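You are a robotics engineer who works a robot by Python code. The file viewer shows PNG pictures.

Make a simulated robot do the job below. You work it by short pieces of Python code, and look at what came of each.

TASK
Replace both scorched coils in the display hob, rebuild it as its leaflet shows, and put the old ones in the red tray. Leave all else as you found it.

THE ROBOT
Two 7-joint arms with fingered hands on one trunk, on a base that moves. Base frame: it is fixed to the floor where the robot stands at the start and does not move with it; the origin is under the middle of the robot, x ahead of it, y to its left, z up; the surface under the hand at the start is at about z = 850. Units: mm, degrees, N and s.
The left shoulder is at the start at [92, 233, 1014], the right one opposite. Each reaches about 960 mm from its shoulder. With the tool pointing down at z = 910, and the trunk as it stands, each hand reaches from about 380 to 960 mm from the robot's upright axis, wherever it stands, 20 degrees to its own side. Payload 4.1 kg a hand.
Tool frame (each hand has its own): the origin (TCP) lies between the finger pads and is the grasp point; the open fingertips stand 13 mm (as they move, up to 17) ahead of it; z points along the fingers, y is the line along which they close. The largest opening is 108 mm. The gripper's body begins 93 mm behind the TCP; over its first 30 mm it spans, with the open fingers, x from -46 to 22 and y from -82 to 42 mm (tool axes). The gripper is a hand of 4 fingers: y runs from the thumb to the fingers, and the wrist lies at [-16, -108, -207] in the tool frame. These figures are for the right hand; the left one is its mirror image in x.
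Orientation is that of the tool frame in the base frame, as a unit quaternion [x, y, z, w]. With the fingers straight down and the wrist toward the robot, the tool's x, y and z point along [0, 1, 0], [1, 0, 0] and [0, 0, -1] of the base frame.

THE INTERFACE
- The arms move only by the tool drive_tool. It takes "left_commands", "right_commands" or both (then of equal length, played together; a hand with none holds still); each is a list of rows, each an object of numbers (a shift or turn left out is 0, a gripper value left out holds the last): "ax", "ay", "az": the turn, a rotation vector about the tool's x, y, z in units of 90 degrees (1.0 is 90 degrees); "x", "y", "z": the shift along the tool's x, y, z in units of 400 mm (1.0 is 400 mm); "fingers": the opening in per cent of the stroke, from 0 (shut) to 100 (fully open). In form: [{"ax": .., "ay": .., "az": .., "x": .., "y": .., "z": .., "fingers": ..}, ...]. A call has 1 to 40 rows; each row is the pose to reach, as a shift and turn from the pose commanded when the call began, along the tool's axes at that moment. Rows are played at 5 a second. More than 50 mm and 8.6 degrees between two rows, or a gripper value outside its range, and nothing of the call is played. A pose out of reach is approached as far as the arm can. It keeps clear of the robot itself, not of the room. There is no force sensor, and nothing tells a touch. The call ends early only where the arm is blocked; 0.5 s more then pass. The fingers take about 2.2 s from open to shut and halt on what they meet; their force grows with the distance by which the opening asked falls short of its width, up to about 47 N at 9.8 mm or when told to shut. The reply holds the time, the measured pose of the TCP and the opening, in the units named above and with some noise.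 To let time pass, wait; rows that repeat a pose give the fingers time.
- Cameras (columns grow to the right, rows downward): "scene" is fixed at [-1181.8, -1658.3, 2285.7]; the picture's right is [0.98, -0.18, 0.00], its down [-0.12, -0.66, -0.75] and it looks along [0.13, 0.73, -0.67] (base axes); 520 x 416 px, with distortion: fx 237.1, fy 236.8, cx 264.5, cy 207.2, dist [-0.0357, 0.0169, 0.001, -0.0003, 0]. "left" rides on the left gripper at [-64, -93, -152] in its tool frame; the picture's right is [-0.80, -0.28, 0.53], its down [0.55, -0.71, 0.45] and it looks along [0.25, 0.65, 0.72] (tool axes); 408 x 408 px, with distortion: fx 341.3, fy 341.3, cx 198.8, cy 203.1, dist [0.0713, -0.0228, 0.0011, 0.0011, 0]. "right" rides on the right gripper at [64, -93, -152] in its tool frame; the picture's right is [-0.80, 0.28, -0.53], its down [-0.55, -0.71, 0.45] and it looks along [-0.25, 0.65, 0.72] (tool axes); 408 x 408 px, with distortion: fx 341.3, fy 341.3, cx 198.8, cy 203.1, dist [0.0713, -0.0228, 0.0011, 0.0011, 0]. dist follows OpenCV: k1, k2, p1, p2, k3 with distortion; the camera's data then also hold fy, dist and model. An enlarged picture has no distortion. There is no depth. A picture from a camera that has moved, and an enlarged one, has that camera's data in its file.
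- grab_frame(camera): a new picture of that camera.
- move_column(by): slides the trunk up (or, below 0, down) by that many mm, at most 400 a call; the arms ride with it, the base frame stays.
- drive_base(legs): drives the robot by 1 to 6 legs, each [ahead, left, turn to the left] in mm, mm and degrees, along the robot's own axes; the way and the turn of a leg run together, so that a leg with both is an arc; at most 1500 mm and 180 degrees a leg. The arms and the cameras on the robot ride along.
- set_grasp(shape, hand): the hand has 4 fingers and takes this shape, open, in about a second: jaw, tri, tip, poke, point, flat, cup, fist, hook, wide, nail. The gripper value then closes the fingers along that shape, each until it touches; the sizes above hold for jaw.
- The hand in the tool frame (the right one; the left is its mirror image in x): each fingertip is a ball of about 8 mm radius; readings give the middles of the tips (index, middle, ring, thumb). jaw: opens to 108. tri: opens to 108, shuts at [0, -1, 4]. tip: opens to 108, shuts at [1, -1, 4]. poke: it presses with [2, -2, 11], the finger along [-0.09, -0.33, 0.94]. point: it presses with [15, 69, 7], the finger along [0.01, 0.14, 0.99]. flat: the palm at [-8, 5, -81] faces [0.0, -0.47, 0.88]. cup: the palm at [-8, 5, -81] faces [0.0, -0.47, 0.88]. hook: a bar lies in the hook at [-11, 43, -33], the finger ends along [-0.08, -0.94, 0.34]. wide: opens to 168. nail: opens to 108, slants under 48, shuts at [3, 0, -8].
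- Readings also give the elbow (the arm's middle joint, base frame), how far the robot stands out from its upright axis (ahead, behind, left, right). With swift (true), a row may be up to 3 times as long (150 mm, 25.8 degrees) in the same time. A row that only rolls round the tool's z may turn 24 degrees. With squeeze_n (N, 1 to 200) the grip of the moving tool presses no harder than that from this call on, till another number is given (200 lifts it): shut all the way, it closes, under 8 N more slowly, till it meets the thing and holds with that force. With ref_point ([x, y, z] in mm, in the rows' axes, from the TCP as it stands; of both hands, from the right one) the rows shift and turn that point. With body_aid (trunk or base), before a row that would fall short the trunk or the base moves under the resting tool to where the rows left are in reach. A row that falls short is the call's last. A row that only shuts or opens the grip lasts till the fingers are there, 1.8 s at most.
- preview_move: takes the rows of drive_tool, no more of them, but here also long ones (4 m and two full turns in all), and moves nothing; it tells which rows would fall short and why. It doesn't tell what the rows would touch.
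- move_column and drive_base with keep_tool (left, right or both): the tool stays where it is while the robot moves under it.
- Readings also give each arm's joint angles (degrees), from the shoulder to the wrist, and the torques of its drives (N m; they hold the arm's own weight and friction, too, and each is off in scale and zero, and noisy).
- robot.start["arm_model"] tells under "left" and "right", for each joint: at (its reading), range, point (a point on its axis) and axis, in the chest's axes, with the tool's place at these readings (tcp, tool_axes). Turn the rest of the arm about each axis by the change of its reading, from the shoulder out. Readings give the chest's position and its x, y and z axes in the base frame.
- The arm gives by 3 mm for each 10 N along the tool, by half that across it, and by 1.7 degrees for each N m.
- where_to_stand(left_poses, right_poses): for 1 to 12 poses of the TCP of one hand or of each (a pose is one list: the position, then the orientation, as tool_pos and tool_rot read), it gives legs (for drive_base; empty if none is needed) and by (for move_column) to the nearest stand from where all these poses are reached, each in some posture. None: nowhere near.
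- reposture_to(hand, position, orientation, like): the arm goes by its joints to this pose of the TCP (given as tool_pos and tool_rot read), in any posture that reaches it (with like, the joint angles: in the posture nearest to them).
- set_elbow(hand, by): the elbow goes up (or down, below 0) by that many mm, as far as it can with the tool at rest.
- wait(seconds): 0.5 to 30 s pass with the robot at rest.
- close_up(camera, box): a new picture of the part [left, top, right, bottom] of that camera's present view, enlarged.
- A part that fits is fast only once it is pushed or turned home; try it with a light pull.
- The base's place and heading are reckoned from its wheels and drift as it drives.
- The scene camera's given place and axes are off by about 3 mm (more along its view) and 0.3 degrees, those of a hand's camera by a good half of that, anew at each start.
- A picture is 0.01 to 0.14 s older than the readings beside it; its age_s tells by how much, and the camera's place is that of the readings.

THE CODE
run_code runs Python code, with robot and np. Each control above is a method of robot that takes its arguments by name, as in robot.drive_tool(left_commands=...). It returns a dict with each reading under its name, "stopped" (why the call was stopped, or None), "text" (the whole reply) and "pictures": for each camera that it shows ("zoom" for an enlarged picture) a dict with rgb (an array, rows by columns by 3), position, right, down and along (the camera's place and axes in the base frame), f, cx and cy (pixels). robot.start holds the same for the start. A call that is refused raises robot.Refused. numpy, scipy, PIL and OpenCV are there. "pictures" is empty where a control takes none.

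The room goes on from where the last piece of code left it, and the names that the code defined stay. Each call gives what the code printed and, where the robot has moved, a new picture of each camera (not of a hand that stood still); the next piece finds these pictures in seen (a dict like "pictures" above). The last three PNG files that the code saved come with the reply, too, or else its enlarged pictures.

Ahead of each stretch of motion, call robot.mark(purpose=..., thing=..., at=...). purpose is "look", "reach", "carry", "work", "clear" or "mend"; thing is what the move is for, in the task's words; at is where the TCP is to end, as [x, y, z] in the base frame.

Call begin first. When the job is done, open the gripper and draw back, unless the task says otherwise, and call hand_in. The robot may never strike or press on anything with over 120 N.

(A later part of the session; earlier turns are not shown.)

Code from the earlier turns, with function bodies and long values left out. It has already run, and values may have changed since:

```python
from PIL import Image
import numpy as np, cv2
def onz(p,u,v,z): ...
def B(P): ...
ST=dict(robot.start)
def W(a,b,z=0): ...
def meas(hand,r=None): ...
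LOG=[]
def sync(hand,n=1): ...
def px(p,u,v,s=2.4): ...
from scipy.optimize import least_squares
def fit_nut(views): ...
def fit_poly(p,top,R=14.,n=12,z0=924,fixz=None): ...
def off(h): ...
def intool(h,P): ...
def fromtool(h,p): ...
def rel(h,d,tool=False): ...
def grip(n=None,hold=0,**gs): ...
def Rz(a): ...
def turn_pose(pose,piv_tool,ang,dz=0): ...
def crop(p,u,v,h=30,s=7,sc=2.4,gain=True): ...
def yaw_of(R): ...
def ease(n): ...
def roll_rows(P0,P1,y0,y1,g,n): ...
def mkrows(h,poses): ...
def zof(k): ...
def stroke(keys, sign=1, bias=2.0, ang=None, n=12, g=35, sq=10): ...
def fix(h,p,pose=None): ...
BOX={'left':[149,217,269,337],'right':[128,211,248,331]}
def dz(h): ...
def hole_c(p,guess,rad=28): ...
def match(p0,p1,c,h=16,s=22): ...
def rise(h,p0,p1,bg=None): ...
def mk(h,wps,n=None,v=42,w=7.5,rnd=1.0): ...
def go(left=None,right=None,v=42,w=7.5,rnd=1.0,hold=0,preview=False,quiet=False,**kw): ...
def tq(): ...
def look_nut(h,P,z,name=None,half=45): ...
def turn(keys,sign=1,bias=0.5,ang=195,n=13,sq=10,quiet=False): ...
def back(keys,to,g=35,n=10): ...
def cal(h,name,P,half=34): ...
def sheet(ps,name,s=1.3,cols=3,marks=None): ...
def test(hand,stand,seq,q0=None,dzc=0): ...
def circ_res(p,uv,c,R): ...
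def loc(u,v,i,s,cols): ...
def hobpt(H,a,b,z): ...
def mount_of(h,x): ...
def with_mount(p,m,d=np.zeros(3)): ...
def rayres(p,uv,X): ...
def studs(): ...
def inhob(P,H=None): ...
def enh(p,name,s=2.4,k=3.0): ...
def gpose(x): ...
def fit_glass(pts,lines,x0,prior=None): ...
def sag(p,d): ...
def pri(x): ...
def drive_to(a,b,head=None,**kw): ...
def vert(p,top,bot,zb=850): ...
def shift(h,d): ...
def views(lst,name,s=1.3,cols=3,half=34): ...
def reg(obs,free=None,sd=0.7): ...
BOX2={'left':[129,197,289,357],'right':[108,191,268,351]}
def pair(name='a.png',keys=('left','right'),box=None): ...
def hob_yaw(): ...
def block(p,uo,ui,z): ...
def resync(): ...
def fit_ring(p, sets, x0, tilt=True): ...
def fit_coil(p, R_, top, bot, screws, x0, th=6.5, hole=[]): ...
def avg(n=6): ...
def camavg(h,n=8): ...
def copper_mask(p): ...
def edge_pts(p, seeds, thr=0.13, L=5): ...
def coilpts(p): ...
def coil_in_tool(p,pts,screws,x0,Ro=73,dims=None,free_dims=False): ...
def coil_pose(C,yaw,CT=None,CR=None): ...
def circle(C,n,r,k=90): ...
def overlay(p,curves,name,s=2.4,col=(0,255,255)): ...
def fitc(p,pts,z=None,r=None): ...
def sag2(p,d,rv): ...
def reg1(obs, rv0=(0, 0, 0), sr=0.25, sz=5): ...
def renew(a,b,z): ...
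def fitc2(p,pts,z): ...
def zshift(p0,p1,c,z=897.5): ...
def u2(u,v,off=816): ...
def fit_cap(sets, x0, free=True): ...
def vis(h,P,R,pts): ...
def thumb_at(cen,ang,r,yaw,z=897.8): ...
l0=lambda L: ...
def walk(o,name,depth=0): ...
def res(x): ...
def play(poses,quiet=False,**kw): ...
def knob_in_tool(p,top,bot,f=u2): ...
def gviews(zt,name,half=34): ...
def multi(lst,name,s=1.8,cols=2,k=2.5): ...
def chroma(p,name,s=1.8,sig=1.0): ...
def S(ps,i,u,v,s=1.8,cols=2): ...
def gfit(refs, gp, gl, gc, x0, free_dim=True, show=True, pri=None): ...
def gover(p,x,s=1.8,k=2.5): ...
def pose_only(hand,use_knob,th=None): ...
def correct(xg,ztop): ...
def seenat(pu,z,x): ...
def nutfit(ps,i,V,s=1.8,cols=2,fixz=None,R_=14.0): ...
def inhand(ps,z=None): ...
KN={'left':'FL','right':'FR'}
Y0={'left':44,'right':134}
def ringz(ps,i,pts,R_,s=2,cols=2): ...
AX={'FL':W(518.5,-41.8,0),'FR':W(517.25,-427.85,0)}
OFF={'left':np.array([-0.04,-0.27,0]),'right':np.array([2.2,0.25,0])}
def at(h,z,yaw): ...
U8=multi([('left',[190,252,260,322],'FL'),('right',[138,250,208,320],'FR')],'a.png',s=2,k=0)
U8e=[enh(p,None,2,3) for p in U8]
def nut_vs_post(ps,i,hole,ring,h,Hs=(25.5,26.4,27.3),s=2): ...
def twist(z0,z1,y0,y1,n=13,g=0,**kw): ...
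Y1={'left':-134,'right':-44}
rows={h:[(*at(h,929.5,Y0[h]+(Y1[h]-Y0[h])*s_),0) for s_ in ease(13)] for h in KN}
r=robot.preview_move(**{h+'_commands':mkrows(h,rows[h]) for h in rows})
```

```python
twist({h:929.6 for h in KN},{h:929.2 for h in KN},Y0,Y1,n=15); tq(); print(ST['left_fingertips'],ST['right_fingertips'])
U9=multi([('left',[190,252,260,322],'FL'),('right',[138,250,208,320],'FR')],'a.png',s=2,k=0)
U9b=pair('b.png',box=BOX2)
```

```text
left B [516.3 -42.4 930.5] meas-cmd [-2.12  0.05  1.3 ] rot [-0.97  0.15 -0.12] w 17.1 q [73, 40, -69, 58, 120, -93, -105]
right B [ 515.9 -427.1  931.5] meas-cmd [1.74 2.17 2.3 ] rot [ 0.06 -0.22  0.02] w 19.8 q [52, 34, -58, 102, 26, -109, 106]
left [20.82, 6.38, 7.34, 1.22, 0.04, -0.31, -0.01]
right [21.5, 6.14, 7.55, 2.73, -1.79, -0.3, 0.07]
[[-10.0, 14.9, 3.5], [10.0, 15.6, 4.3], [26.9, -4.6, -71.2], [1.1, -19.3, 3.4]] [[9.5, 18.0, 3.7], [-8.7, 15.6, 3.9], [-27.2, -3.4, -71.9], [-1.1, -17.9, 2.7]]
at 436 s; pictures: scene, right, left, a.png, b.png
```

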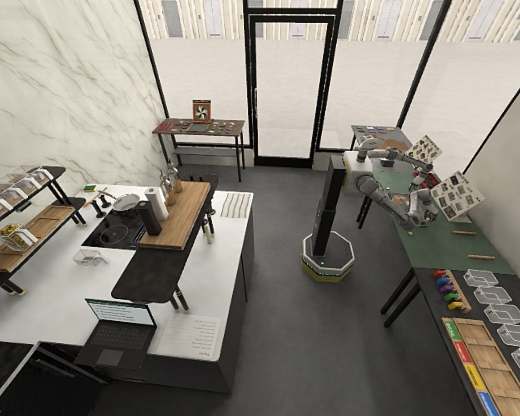

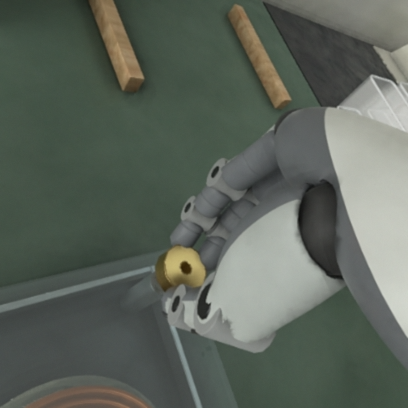

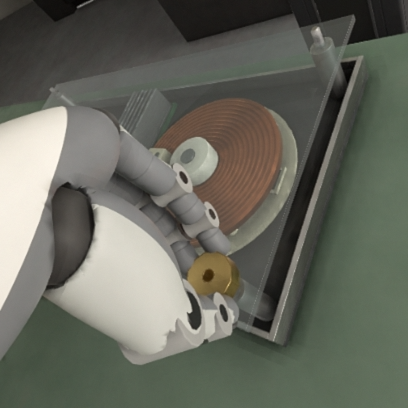

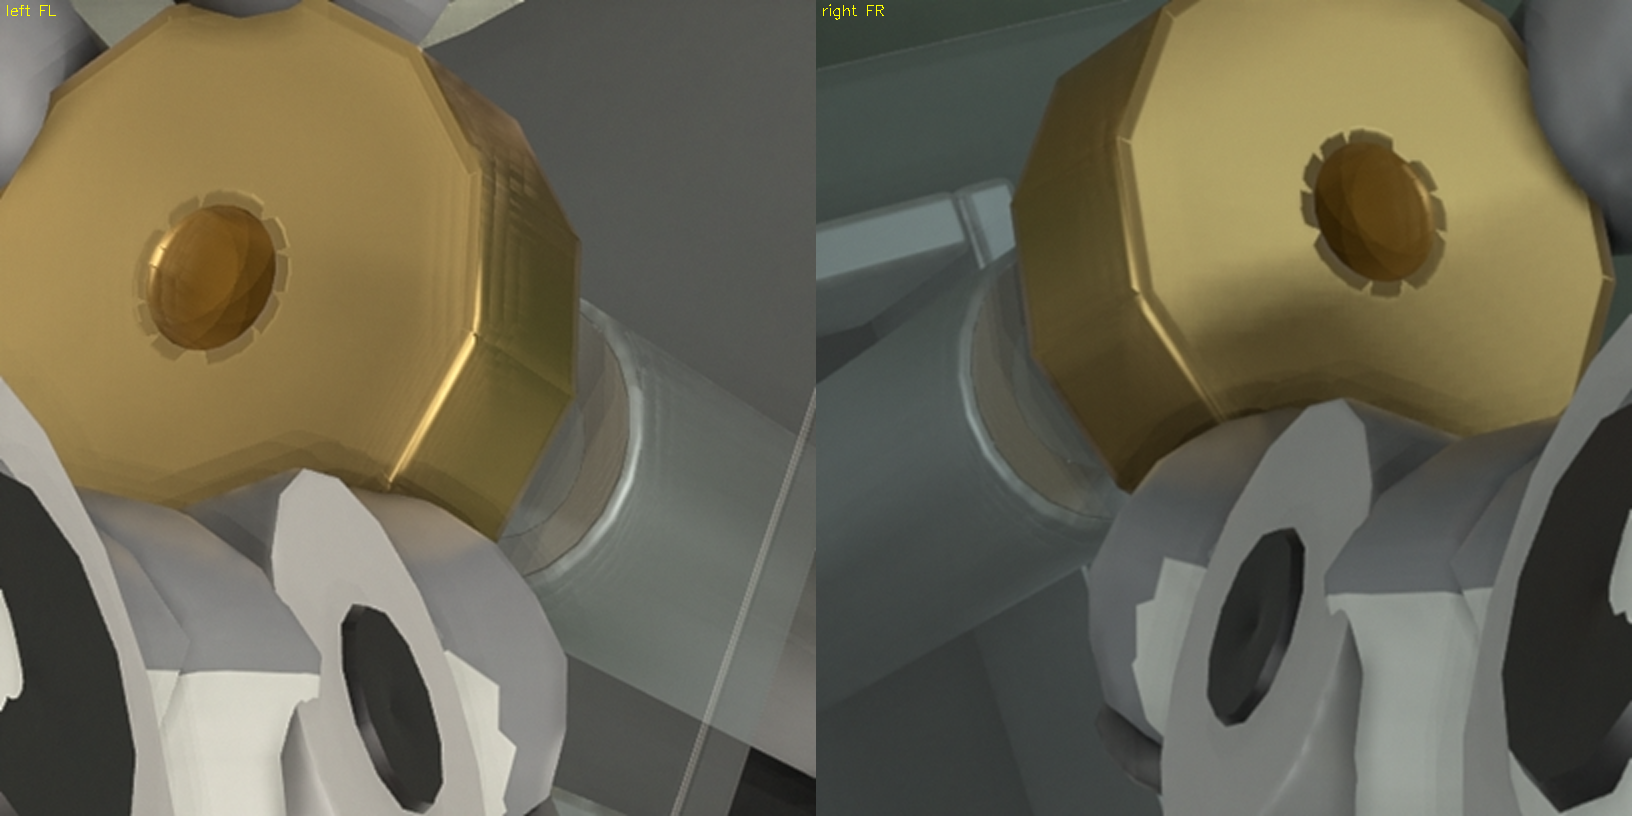

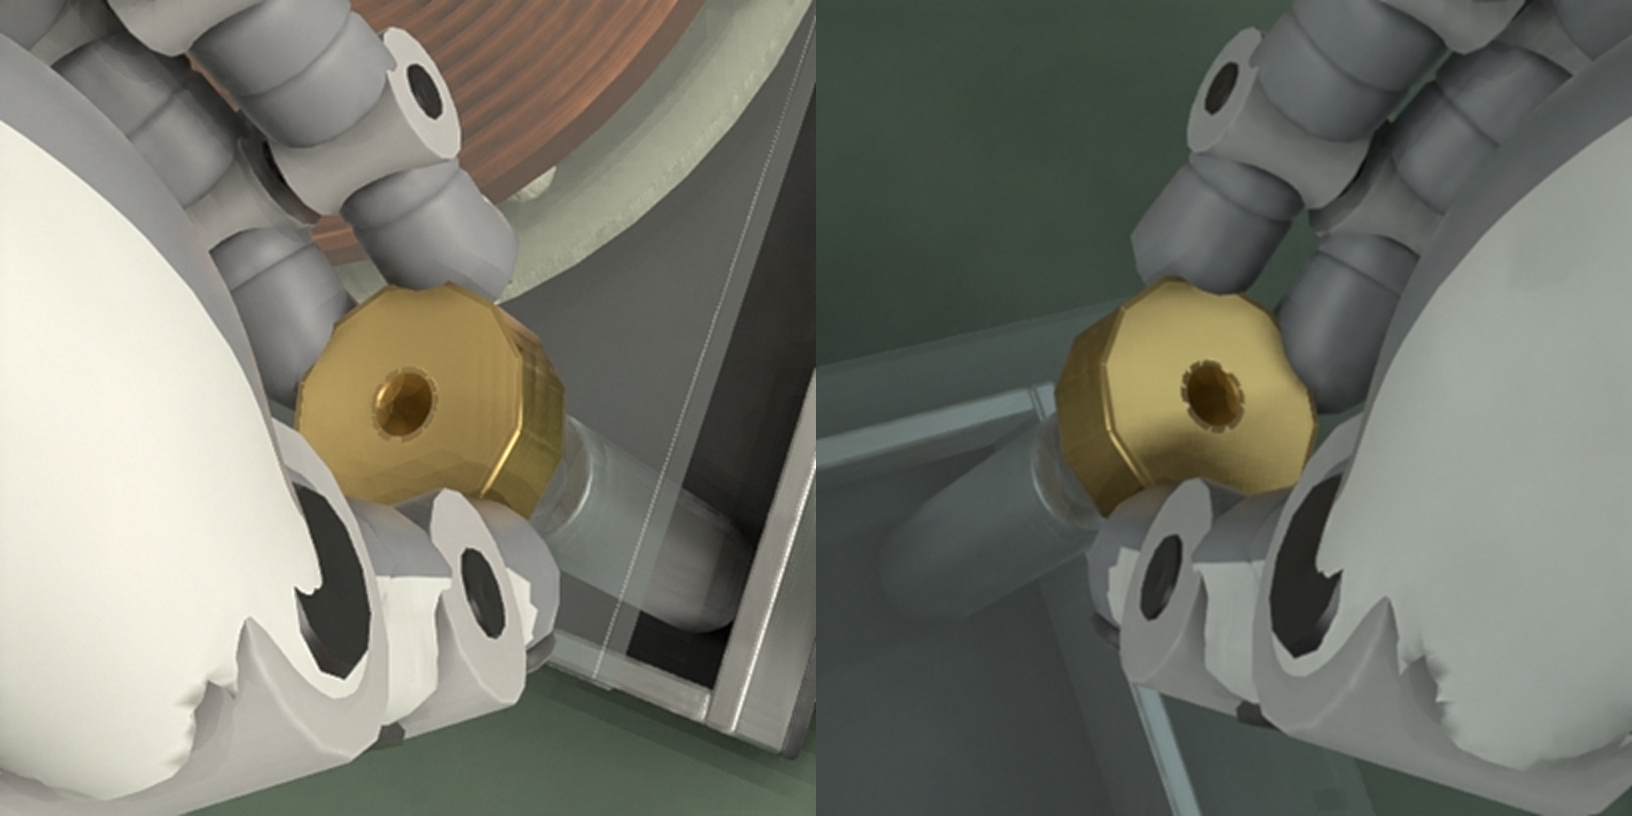

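```python
nut_vs_post(U9,0,(211,277),[(590,315),(615,350),(628,400),(626,450),(608,500),(575,545),(535,572)],'left',Hs=(24.6,25.5,26.4,27.3))
nut_vs_post(U9,1,(1374,212),[(992,285),(976,325),(974,370),(990,425),(1020,470),(1060,502),(1105,518)],'right',Hs=(24.6,25.5,26.4,27.3))
for l in LOG:
    if 104<l['t']<135: print(l['t'],'L',B(l['left_tool_pos']),l['left_joint torques'][0],l['left_joint torques'][2],'R',B(l['right_tool_pos']),l['right_joint torques'][0],l['right_joint torques'][2],l['left_grip_width'],l['right_grip_width'])
```

```text
left 24.6 stud minus nut: bench [-0.1  1.6] tool [-1.18 -1.07] 0.05
left 25.5 stud minus nut: bench [-0.2  1.1] tool [-0.9  -0.64] 0.07
left 26.4 stud minus nut: bench [-0.3  0.6] tool [-0.62 -0.21] 0.08
left 27.3 stud minus nut: bench [-0.4  0.1] tool [-0.35  0.21] 0.1
right 24.6 stud minus nut: bench [-0.1  1.5] tool [ 1.03 -1.09] 0.09
right 25.5 stud minus nut: bench [0.1 1. ] tool [ 0.76 -0.66] 0.1
right 26.4 stud minus nut: bench [0.2 0.5] tool [ 0.49 -0.23] 0.12
right 27.3 stud minus nut: bench [0.3 0. ] tool [0.22 0.21] 0.13
104.6 L [511.  -52.5 926.8] 16.94 8.85 R [ 503.5 -434.   929. ] 26.97 7.82 25.4 18.0
107.4 L [511.5 -52.5 926.9] 20.84 7.35 R [ 503.4 -434.1  929. ] 27.13 7.67 37.3 18.2
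111.5 L [512.  -50.6 929.6] 15.88 9.48 R [ 503.3 -433.3  929.6] 26.5 6.97 19.8 19.7
113.8 L [513.1 -52.6 953.5] 16.25 9.92 R [ 505.1 -433.3  954.1] 25.61 7.28 18.1 19.6
117.5 L [432.   56.7 867. ] 13.06 9.06 R [ 434.9 -546.2  867.5] 15.46 9.09 19.3 18.5
118.4 L [433.9  55.2 863.5] 11.87 7.12 R [ 433.5 -543.7  864. ] 14.84 7.27 19.6 20.0
119.5 L [434.4  54.7 864.7] 11.91 8.23 R [ 434.  -546.   865.1] 15.83 8.9 36.6 37.4
124.0 L [328.5 -47.8 944.3] 14.52 7.96 R [ 320.4 -432.4  945.5] 15.18 6.95 39.3 40.2
125.3 L [328.  -46.5 921.7] 17.52 8.07 R [ 320.  -429.5  924. ] 14.06 6.75 39.1 39.5
130.5 L [328.1 -47.2 923.8] 10.48 6.11 R [ 320.3 -433.   923.7] 22.11 9.34 16.9 21.2
132.0 L [328.4 -47.  923.2] 12.59 7.44 R [ 320.6 -430.7  923.9] 21.08 8.34 38.7 39.1
at 436 s; pictures: none, as the robot has not moved
```

```python
go(**{h:[(*at(h,934.0,Y1[h]),None,2.5)] for h in KN}); tq()
U10=multi([('left',[190,252,260,322],'FL'),('right',[138,250,208,320],'FR')],'a.png',s=2,k=0)
```

```text
left B [517.  -40.9 935.7] meas-cmd [-1.02  1.35  1.7 ] rot [-0.36  0.07 -0.12] w 16.7 q [73, 41, -69, 59, 120, -93, -104]
right B [ 515.2 -427.2  936.3] meas-cmd [1.04 2.27 2.3 ] rot [0.   0.   0.02] w 19.5 q [52, 34, -58, 102, 26, -110, 106]
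left [20.79, 5.18, 8.24, 1.27, 0.2, -0.25, 0.06]
right [21.31, 6.26, 7.82, 3.07, -1.78, -0.18, 0.14]
at 438 s; pictures: scene, right, left, a.png
```

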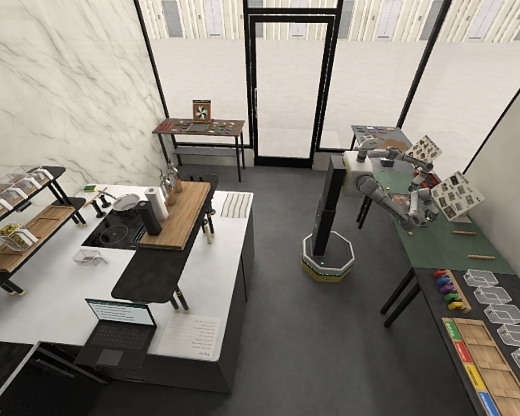

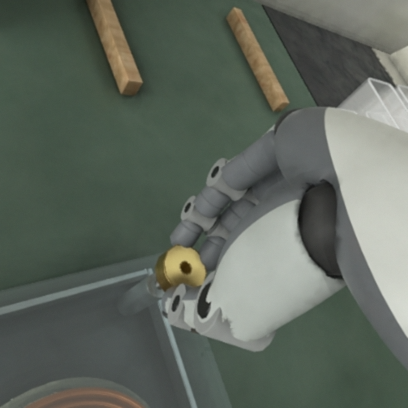

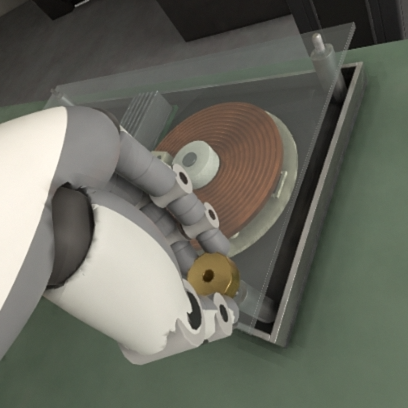

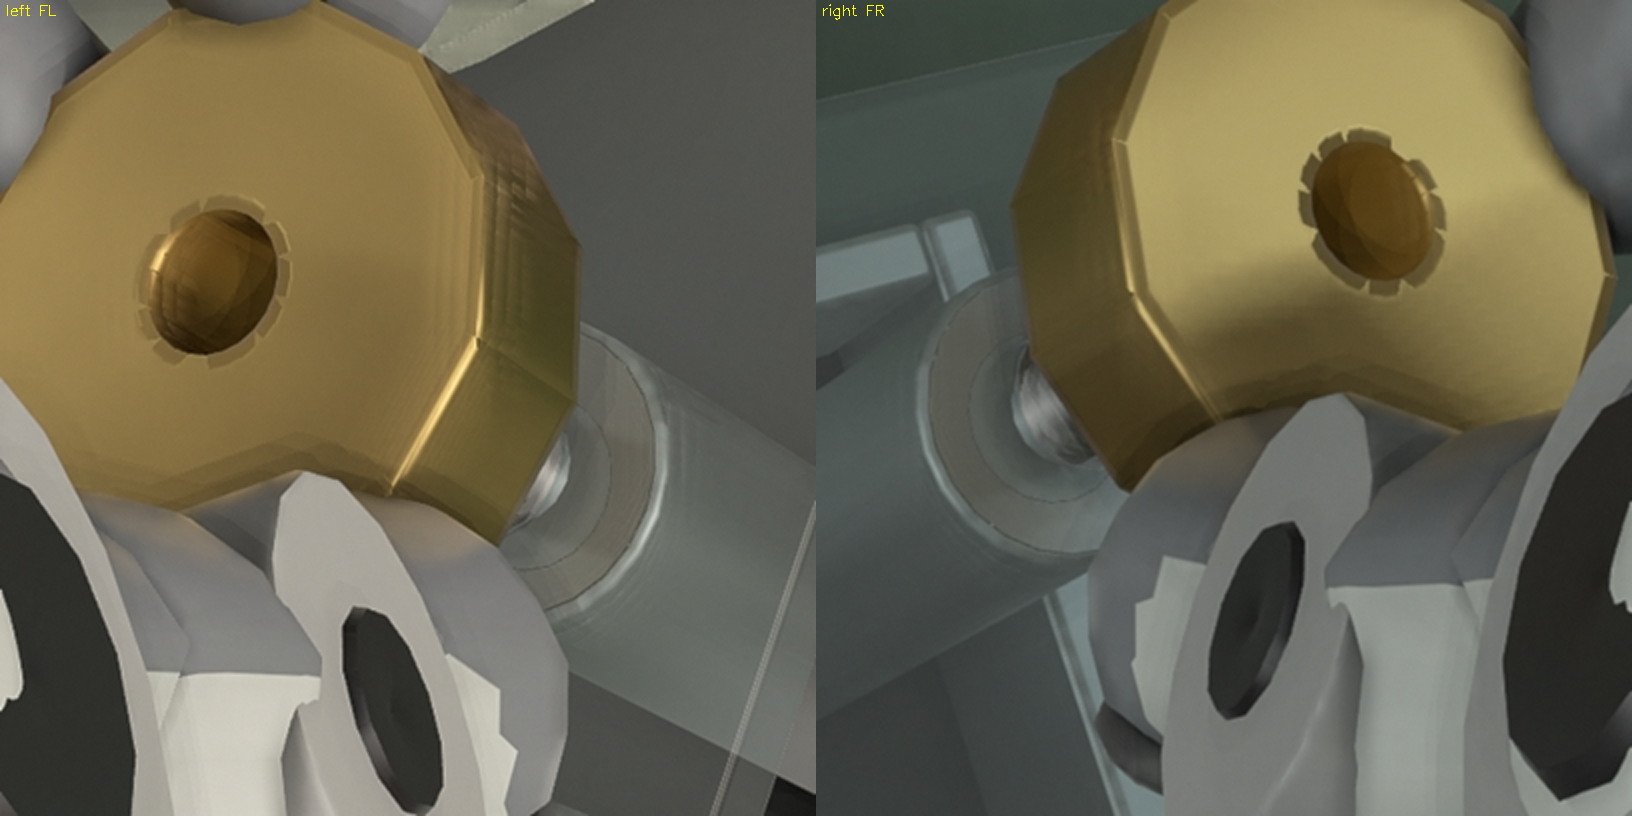

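```python
nut_vs_post(U10,0,(213,281),[(585,335),(625,365),(648,410),(655,460),(643,520),(612,570),(575,598),(548,608)],'left',Hs=(29.5,30.5,31.5))
nut_vs_post(U10,1,(1373,210),[(1010,277),(965,300),(938,345),(930,400),(942,460),(975,510),(1020,543),(1075,552)],'right',Hs=(30,31,32))
```

```text
left 29.5 stud minus nut: bench [0.5 0.6] tool [-0.08 -0.8 ] 0.14
left 30.5 stud minus nut: bench [0.4 0.1] tool [ 0.22 -0.34] 0.12
left 31.5 stud minus nut: bench [ 0.3 -0.5] tool [0.52 0.12] 0.1
right 30 stud minus nut: bench [-0.6  1.6] tool [ 0.71 -1.54] 0.1
right 31 stud minus nut: bench [-0.5  1.1] tool [ 0.43 -1.06] 0.12
right 32 stud minus nut: bench [-0.3  0.5] tool [ 0.15 -0.59] 0.13
at 438 s; pictures: none, as the robot has not moved
```

```python
AX['FL']=AX['FL']+W(0.15,0,0); AX['FR']=AX['FR']+W(-0.2,0.3,0)
E=ease(14); zs=np.interp(np.arange(1,17),[0,5,13,16],[934,928.8,924.5,924.5]); ss=np.r_[0,0,E]
play({h:[(*at(h,z_,Y1[h]+(Y0[h]-Y1[h])*s_),0) for z_,s_ in zip(zs,ss)] for h in KN}); tq()
U11=multi([('left',[190,252,260,322],'FL'),('right',[138,250,208,320],'FR')],'a.png',s=2,k=0)
U11b=pair('b.png',box=BOX2)
```

```text
left B [517.6 -40.1 926.1] meas-cmd [-0.8   1.65  1.6 ] rot [-0.77  0.05 -0.48] w 17.8 q [61, 48, -74, 106, 38, -96, 115]
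right B [ 522.8 -421.3  926.3] meas-cmd [5.91 3.94 1.8 ] rot [ 0.59 -0.44 -0.34] w 17.1 q [70, 36, -60, 60, 112, -93, -97]
left [15.35, 4.14, 7.61, 3.25, -0.3, -0.5, 0.02]
right [22.57, 10.78, 4.77, 0.76, -0.17, -3.27, 0.45]
at 442 s; pictures: scene, right, left, a.png, b.png
```

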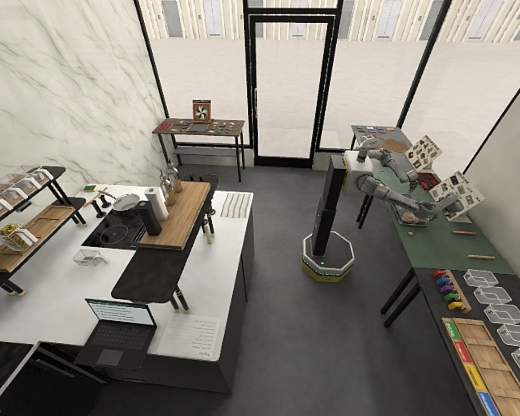

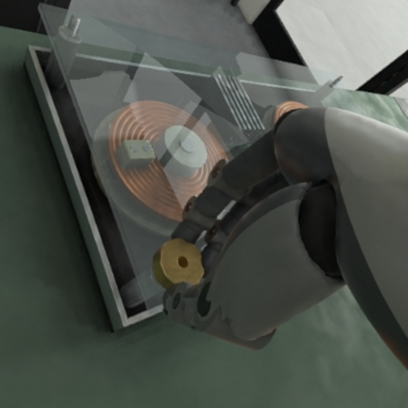

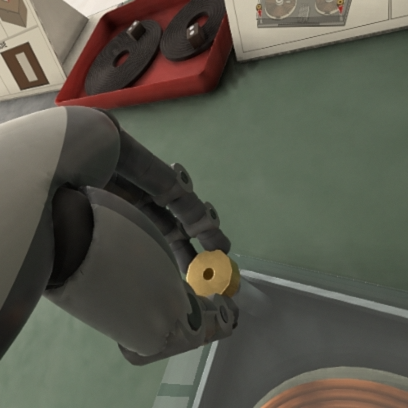

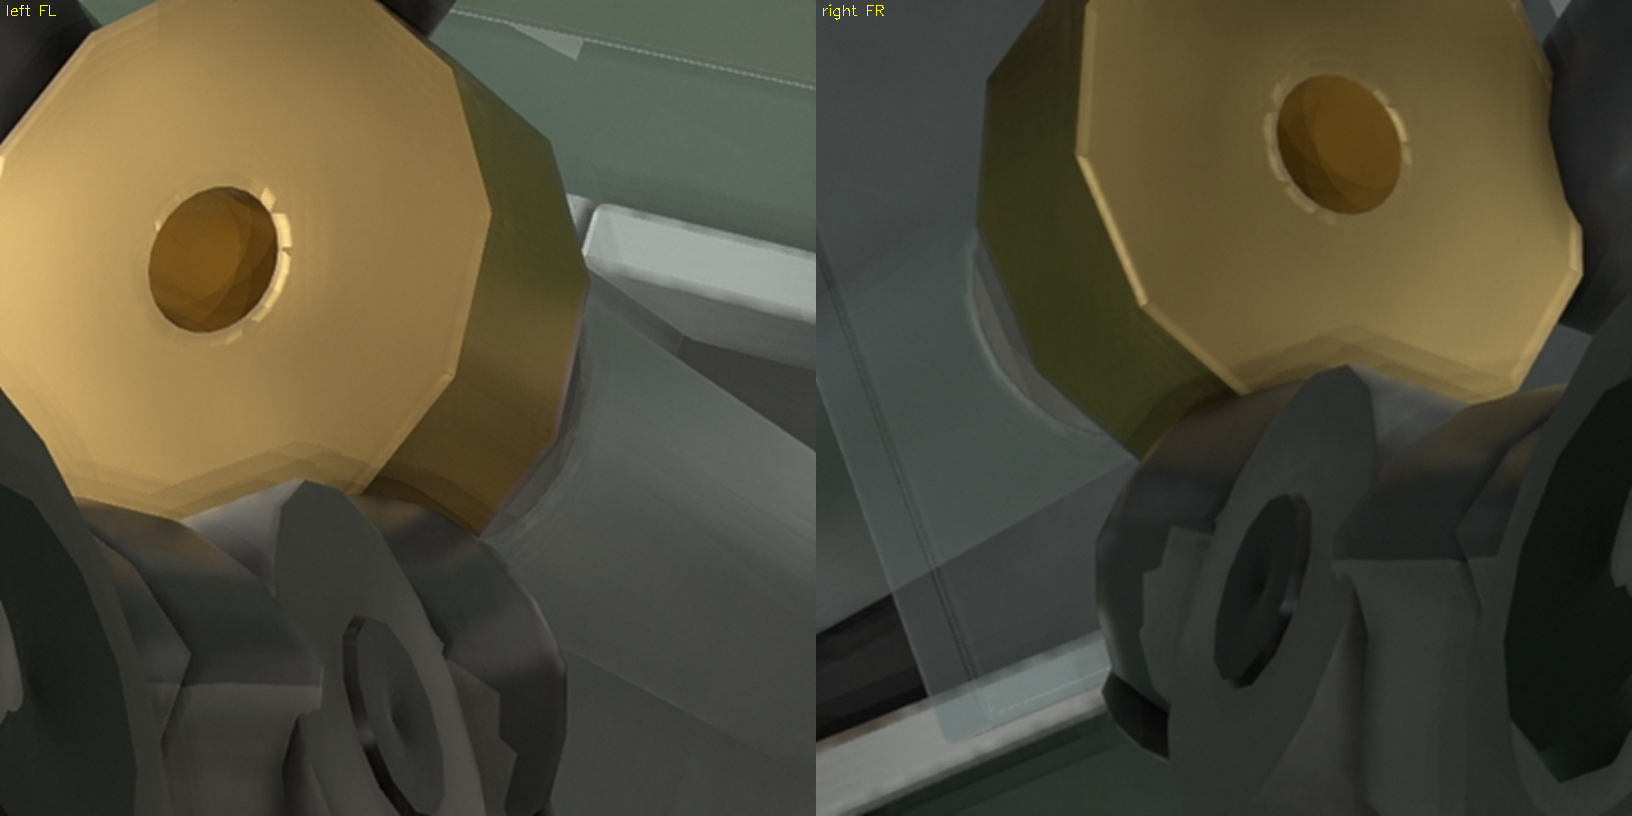

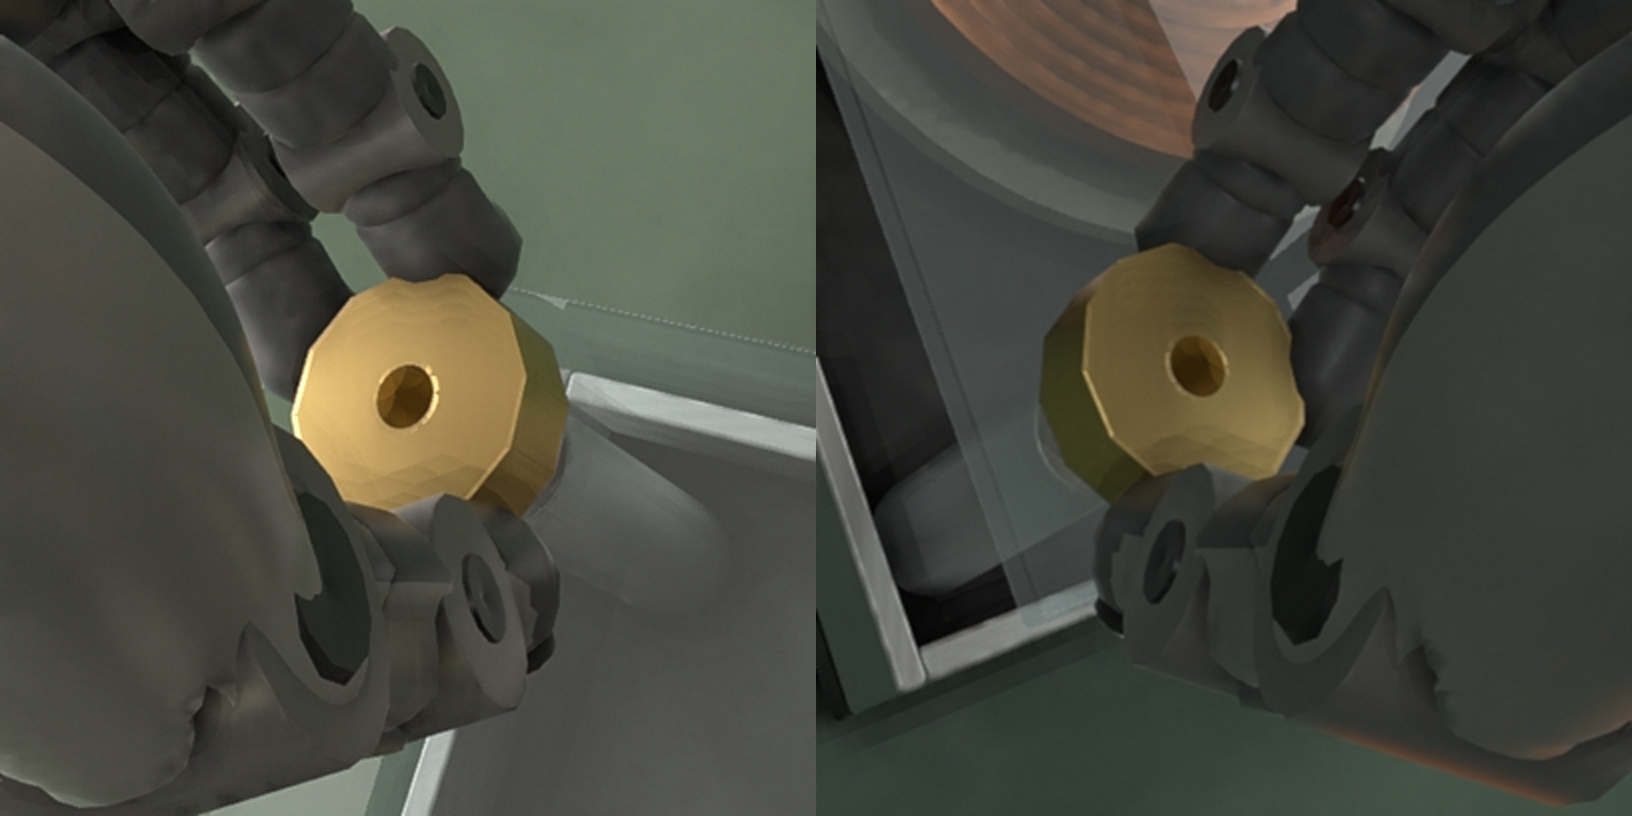

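```python
nut_vs_post(U11,1,(1340,144),[(975,262),(977,300),(995,350),(1025,392),(1065,422),(1100,434)],'right',Hs=(21.5,23,24.5,26))
robot.mark(purpose='mend',thing='far right thumb nut',at=[float(v) for v in AX['FR']+[0,0,926]])
grip(right=38)
OFF['right']=np.array([0.1,-0.4,0])
play({'right':[(*at('right',926.3,Y0['right']),36)]*2}); tq()
U12=multi([('left',[190,252,260,322],'FL'),('right',[146,250,216,320],'FR')],'a.png',s=2,k=0)
U12b=pair('b.png',box=BOX2)
```

```text
right 21.5 stud minus nut: bench [ 0.1 -1.2] tool [ 0.79 -0.97] 0.05
right 23 stud minus nut: bench [-0.1 -0.4] tool [ 0.34 -0.21] 0.06
right 24.5 stud minus nut: bench [-0.3  0.5] tool [-0.11  0.54] 0.07
right 26 stud minus nut: bench [-0.5  1.3] tool [-0.56  1.29] 0.08
right B [ 520.  -425.2  925.6] meas-cmd [2.31 0.84 1.1 ] rot [ 0.25 -0.05  0.02] w 41.1 q [70, 36, -60, 60, 112, -94, -97]
  tips [[8.7, 28.1, 4.7], [-9.7, 28.6, 3.7], [-28.0, -8.5, -59.8], [-2.2, -29.4, 2.6]]
right B [ 516.8 -425.2  927.1] meas-cmd [1.36 2.11 0.8 ] rot [ 0.25 -0.05  0.02] w 38.2 q [69, 36, -60, 61, 112, -94, -96]
left [16.27, 3.91, 7.73, 3.92, -0.37, 0.07, -0.03]
right [26.23, 7.37, 6.78, 0.8, -0.15, -0.26, 0.09]
at 444 s; pictures: scene, right, a.png, b.png
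```

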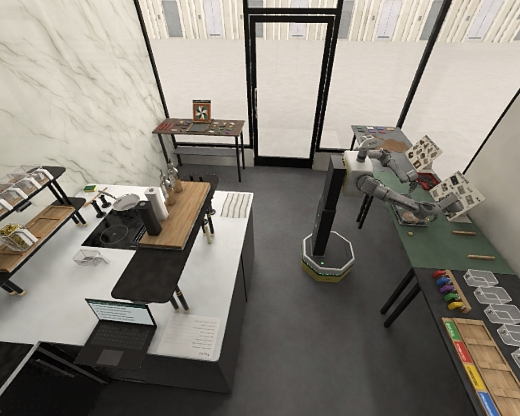

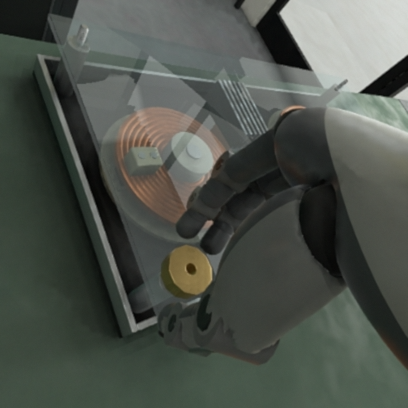

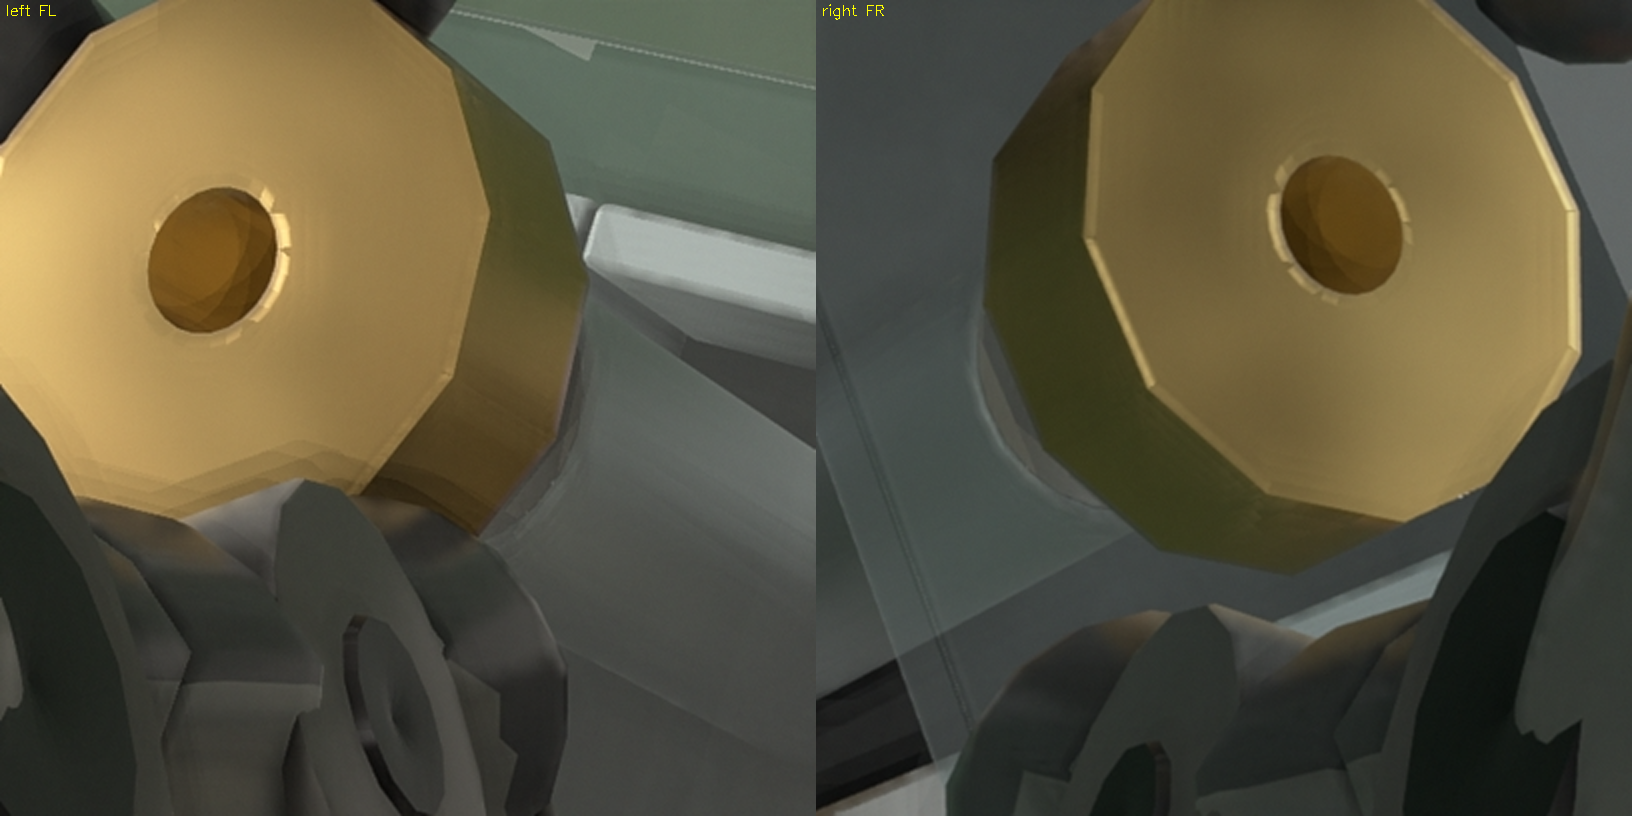

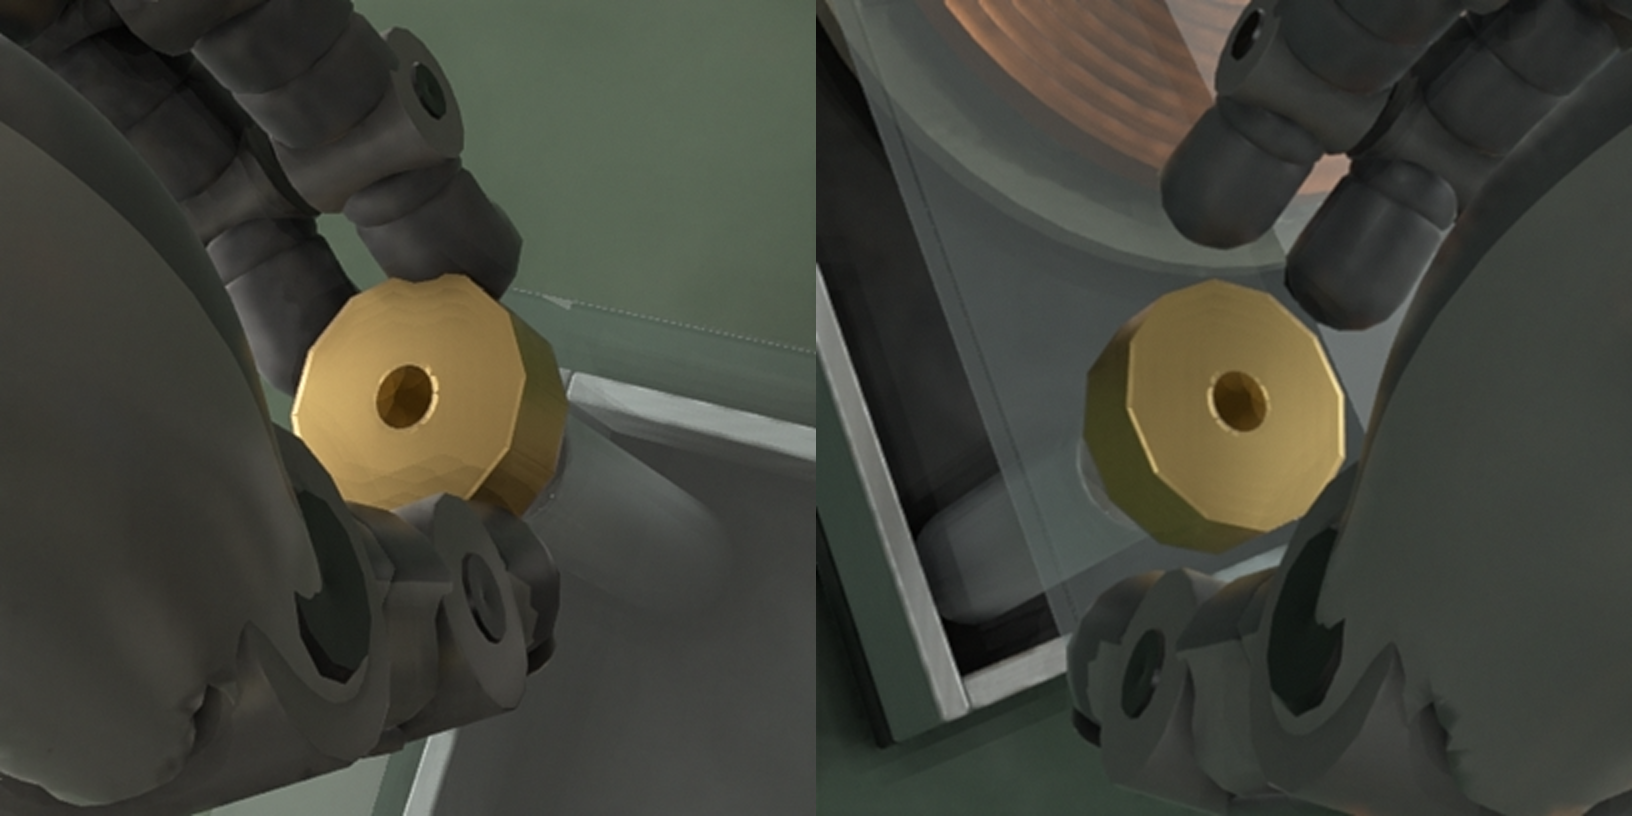

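```python
ps=pair('a.png'); inhand(ps)
ps2=pair('b.png',box=BOX2)
print(BOX,BOX2)
for h in KN: print(h,B(meas(h)[0]),dz(h),ST[h+'_joints'] if h+'_joints' in ST else None)
print(ST.keys())
```

```text
left hole px [201.1 195.2] [35.2 44.5] tool [-0.78 -0.31  0.  ]
right hole px [213.4 198.1] [32.  41.9] tool [-0.16  0.57  0.  ]
{'left': [149, 217, 269, 337], 'right': [128, 211, 248, 331]} {'left': [129, 197, 289, 357], 'right': [108, 191, 268, 351]}
left [517.6 -40.2 926.2] 1.7000000000000455 None
right [ 516.8 -425.2  927.1] 0.8000000000000682 None
dict_keys(['stopped', 'text', 't', 'left_tool_pos', 'left_tool_rot', 'left_grip_width', 'left_shape', 'left_fingertips', 'left_joint angles', 'left_joint torques', 'left_elbow', 'right_tool_pos', 'right_tool_rot', 'right_grip_width', 'right_shape', 'right_fingertips', 'right_joint angles', 'right_joint torques', 'right_elbow', 'trunk travel left (down, up)', 'robot x, y, heading', 'stands out', 'chest position', 'chest axes', 'pictures', 'arm_model', "left joints allow a turn about the tool's z of", "right joints allow a turn about the tool's z of", 'right hand out of reach, approached as far as the arm can'])
at 444 s; pictures: a.png, b.png
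```

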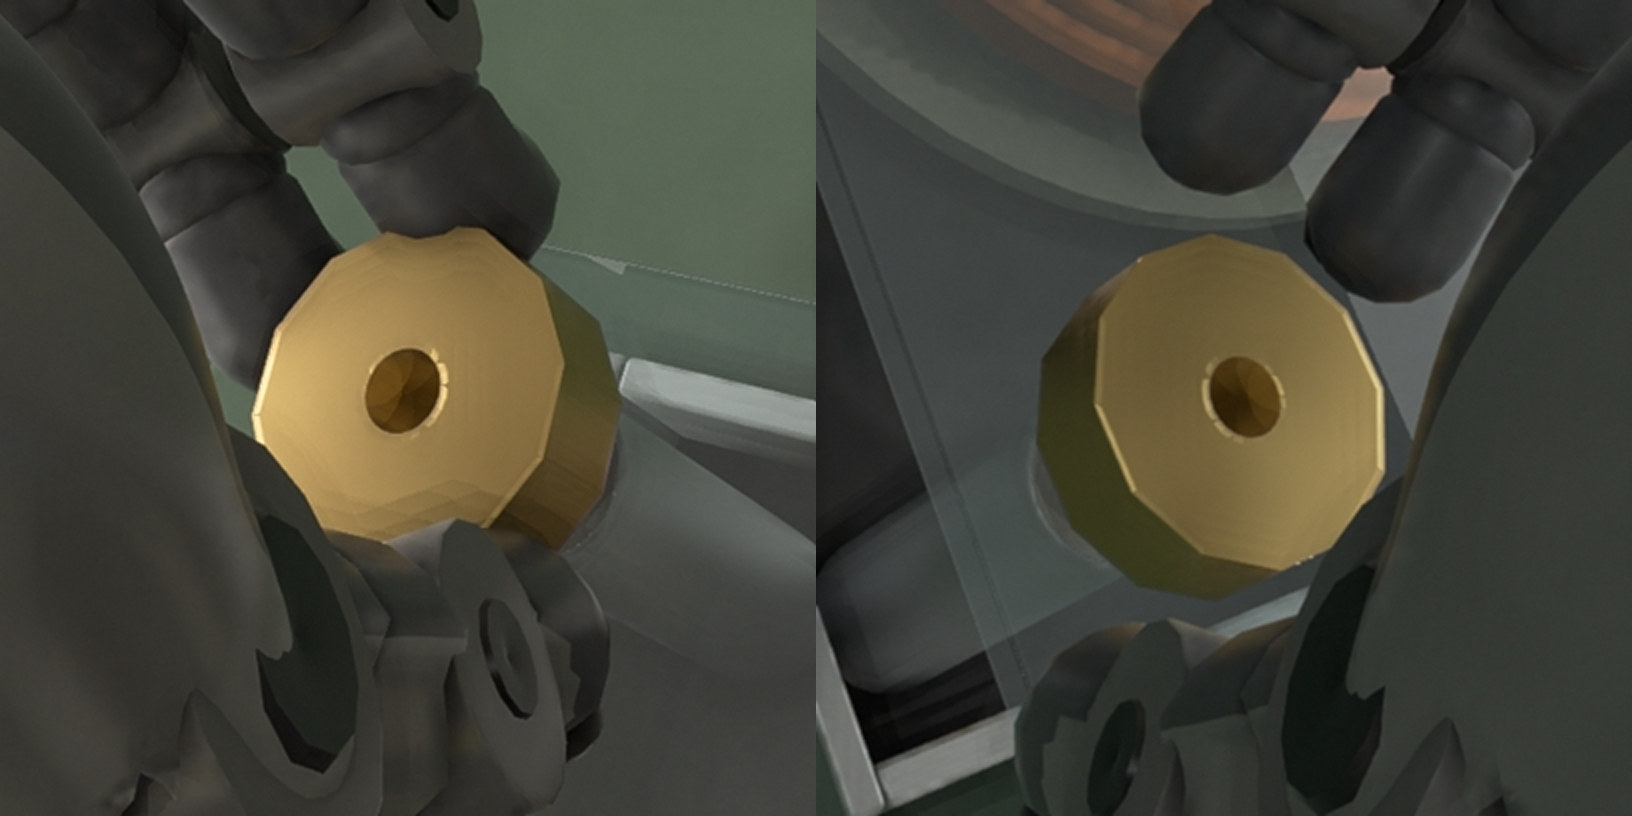

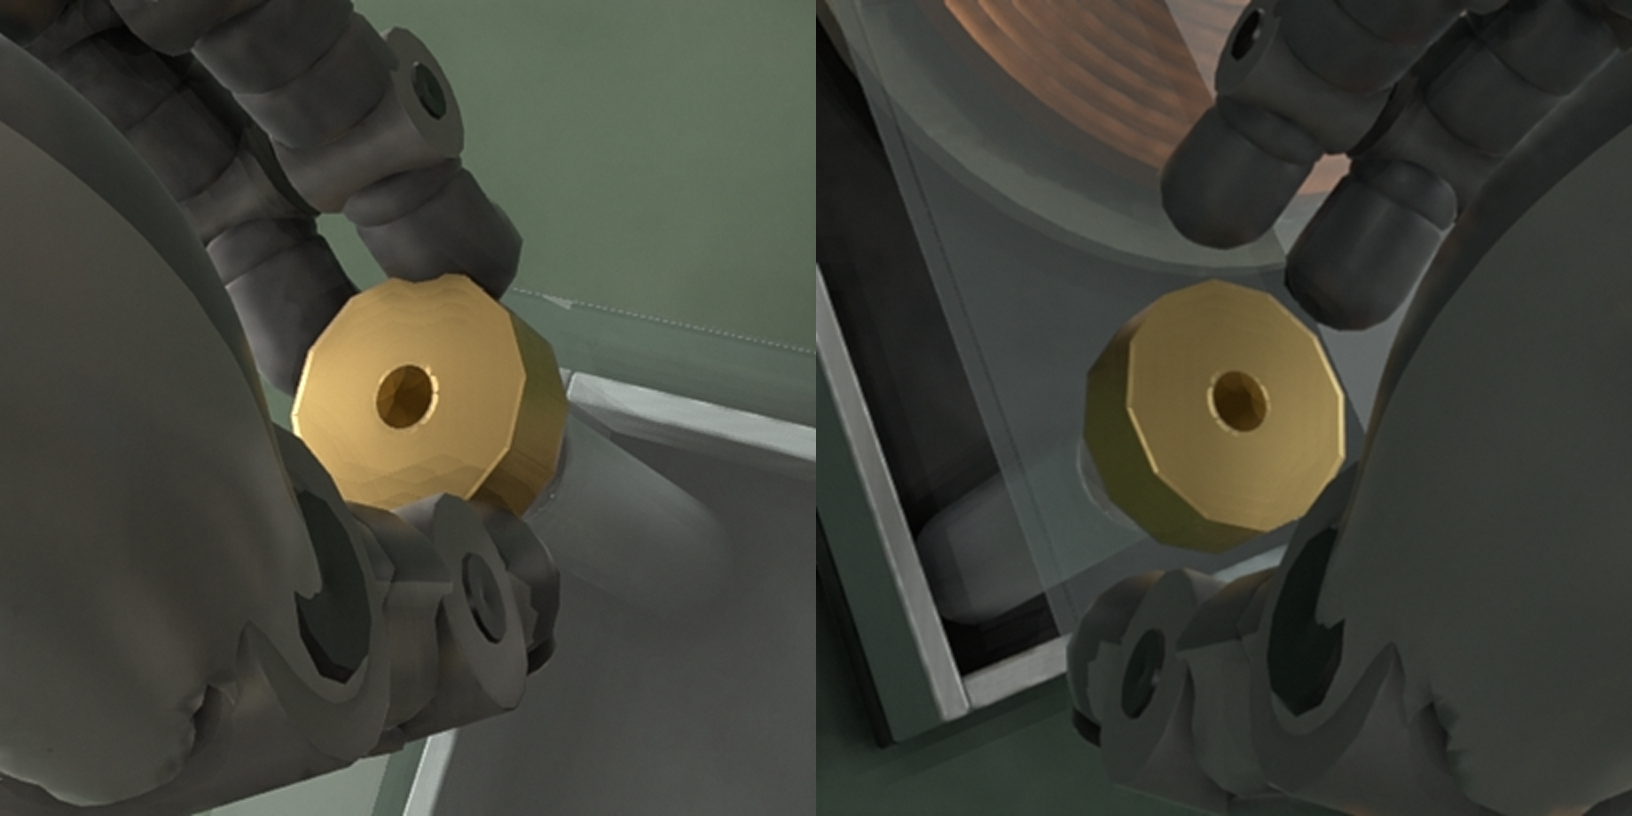

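```python
robot.mark(purpose='work',thing='far thumb nuts: screw on',at=[float(x) for x in at('right',923,134)[0]])
grip(n=10,hold=2,right=0)
ps=pair('a.png'); inhand(ps); tq()
for h in KN: print(h,B(meas(h)[0]),dz(h),ST[h+'_joint angles'])
```

```text
right B [ 516.7 -424.9  927.2] meas-cmd [1.26 2.41 0.9 ] rot [ 0.25 -0.05  0.02] w 18.8 q [69, 36, -60, 61, 112, -94, -96]
  tips [[10.6, 17.5, 4.9], [-9.1, 16.7, 4.9], [-27.4, -6.2, -69.6], [-1.3, -19.2, 2.5]]
left hole px [201.7 195.3] [35.  44.6] tool [-0.87 -0.38  0.  ]
right hole px [212.5 199.3] [32.2 42.1] tool [-0.07  0.3   0.  ]
left [15.42, 4.44, 8.22, 3.46, -0.42, -0.08, 0.05]
right [25.19, 10.31, 6.44, 0.73, -0.59, -0.65, 0.14]
left [517.6 -40.1 926.2] 1.7000000000000455 [61.4, 47.5, -74.5, 106.2, 38.2, -95.6, 115.2]
right [ 516.7 -424.9  927.2] 0.900000000000091 [69.4, 36.1, -60.1, 61.2, 112.5, -93.6, -96.4]
at 447 s; pictures: scene, right, a.png
```

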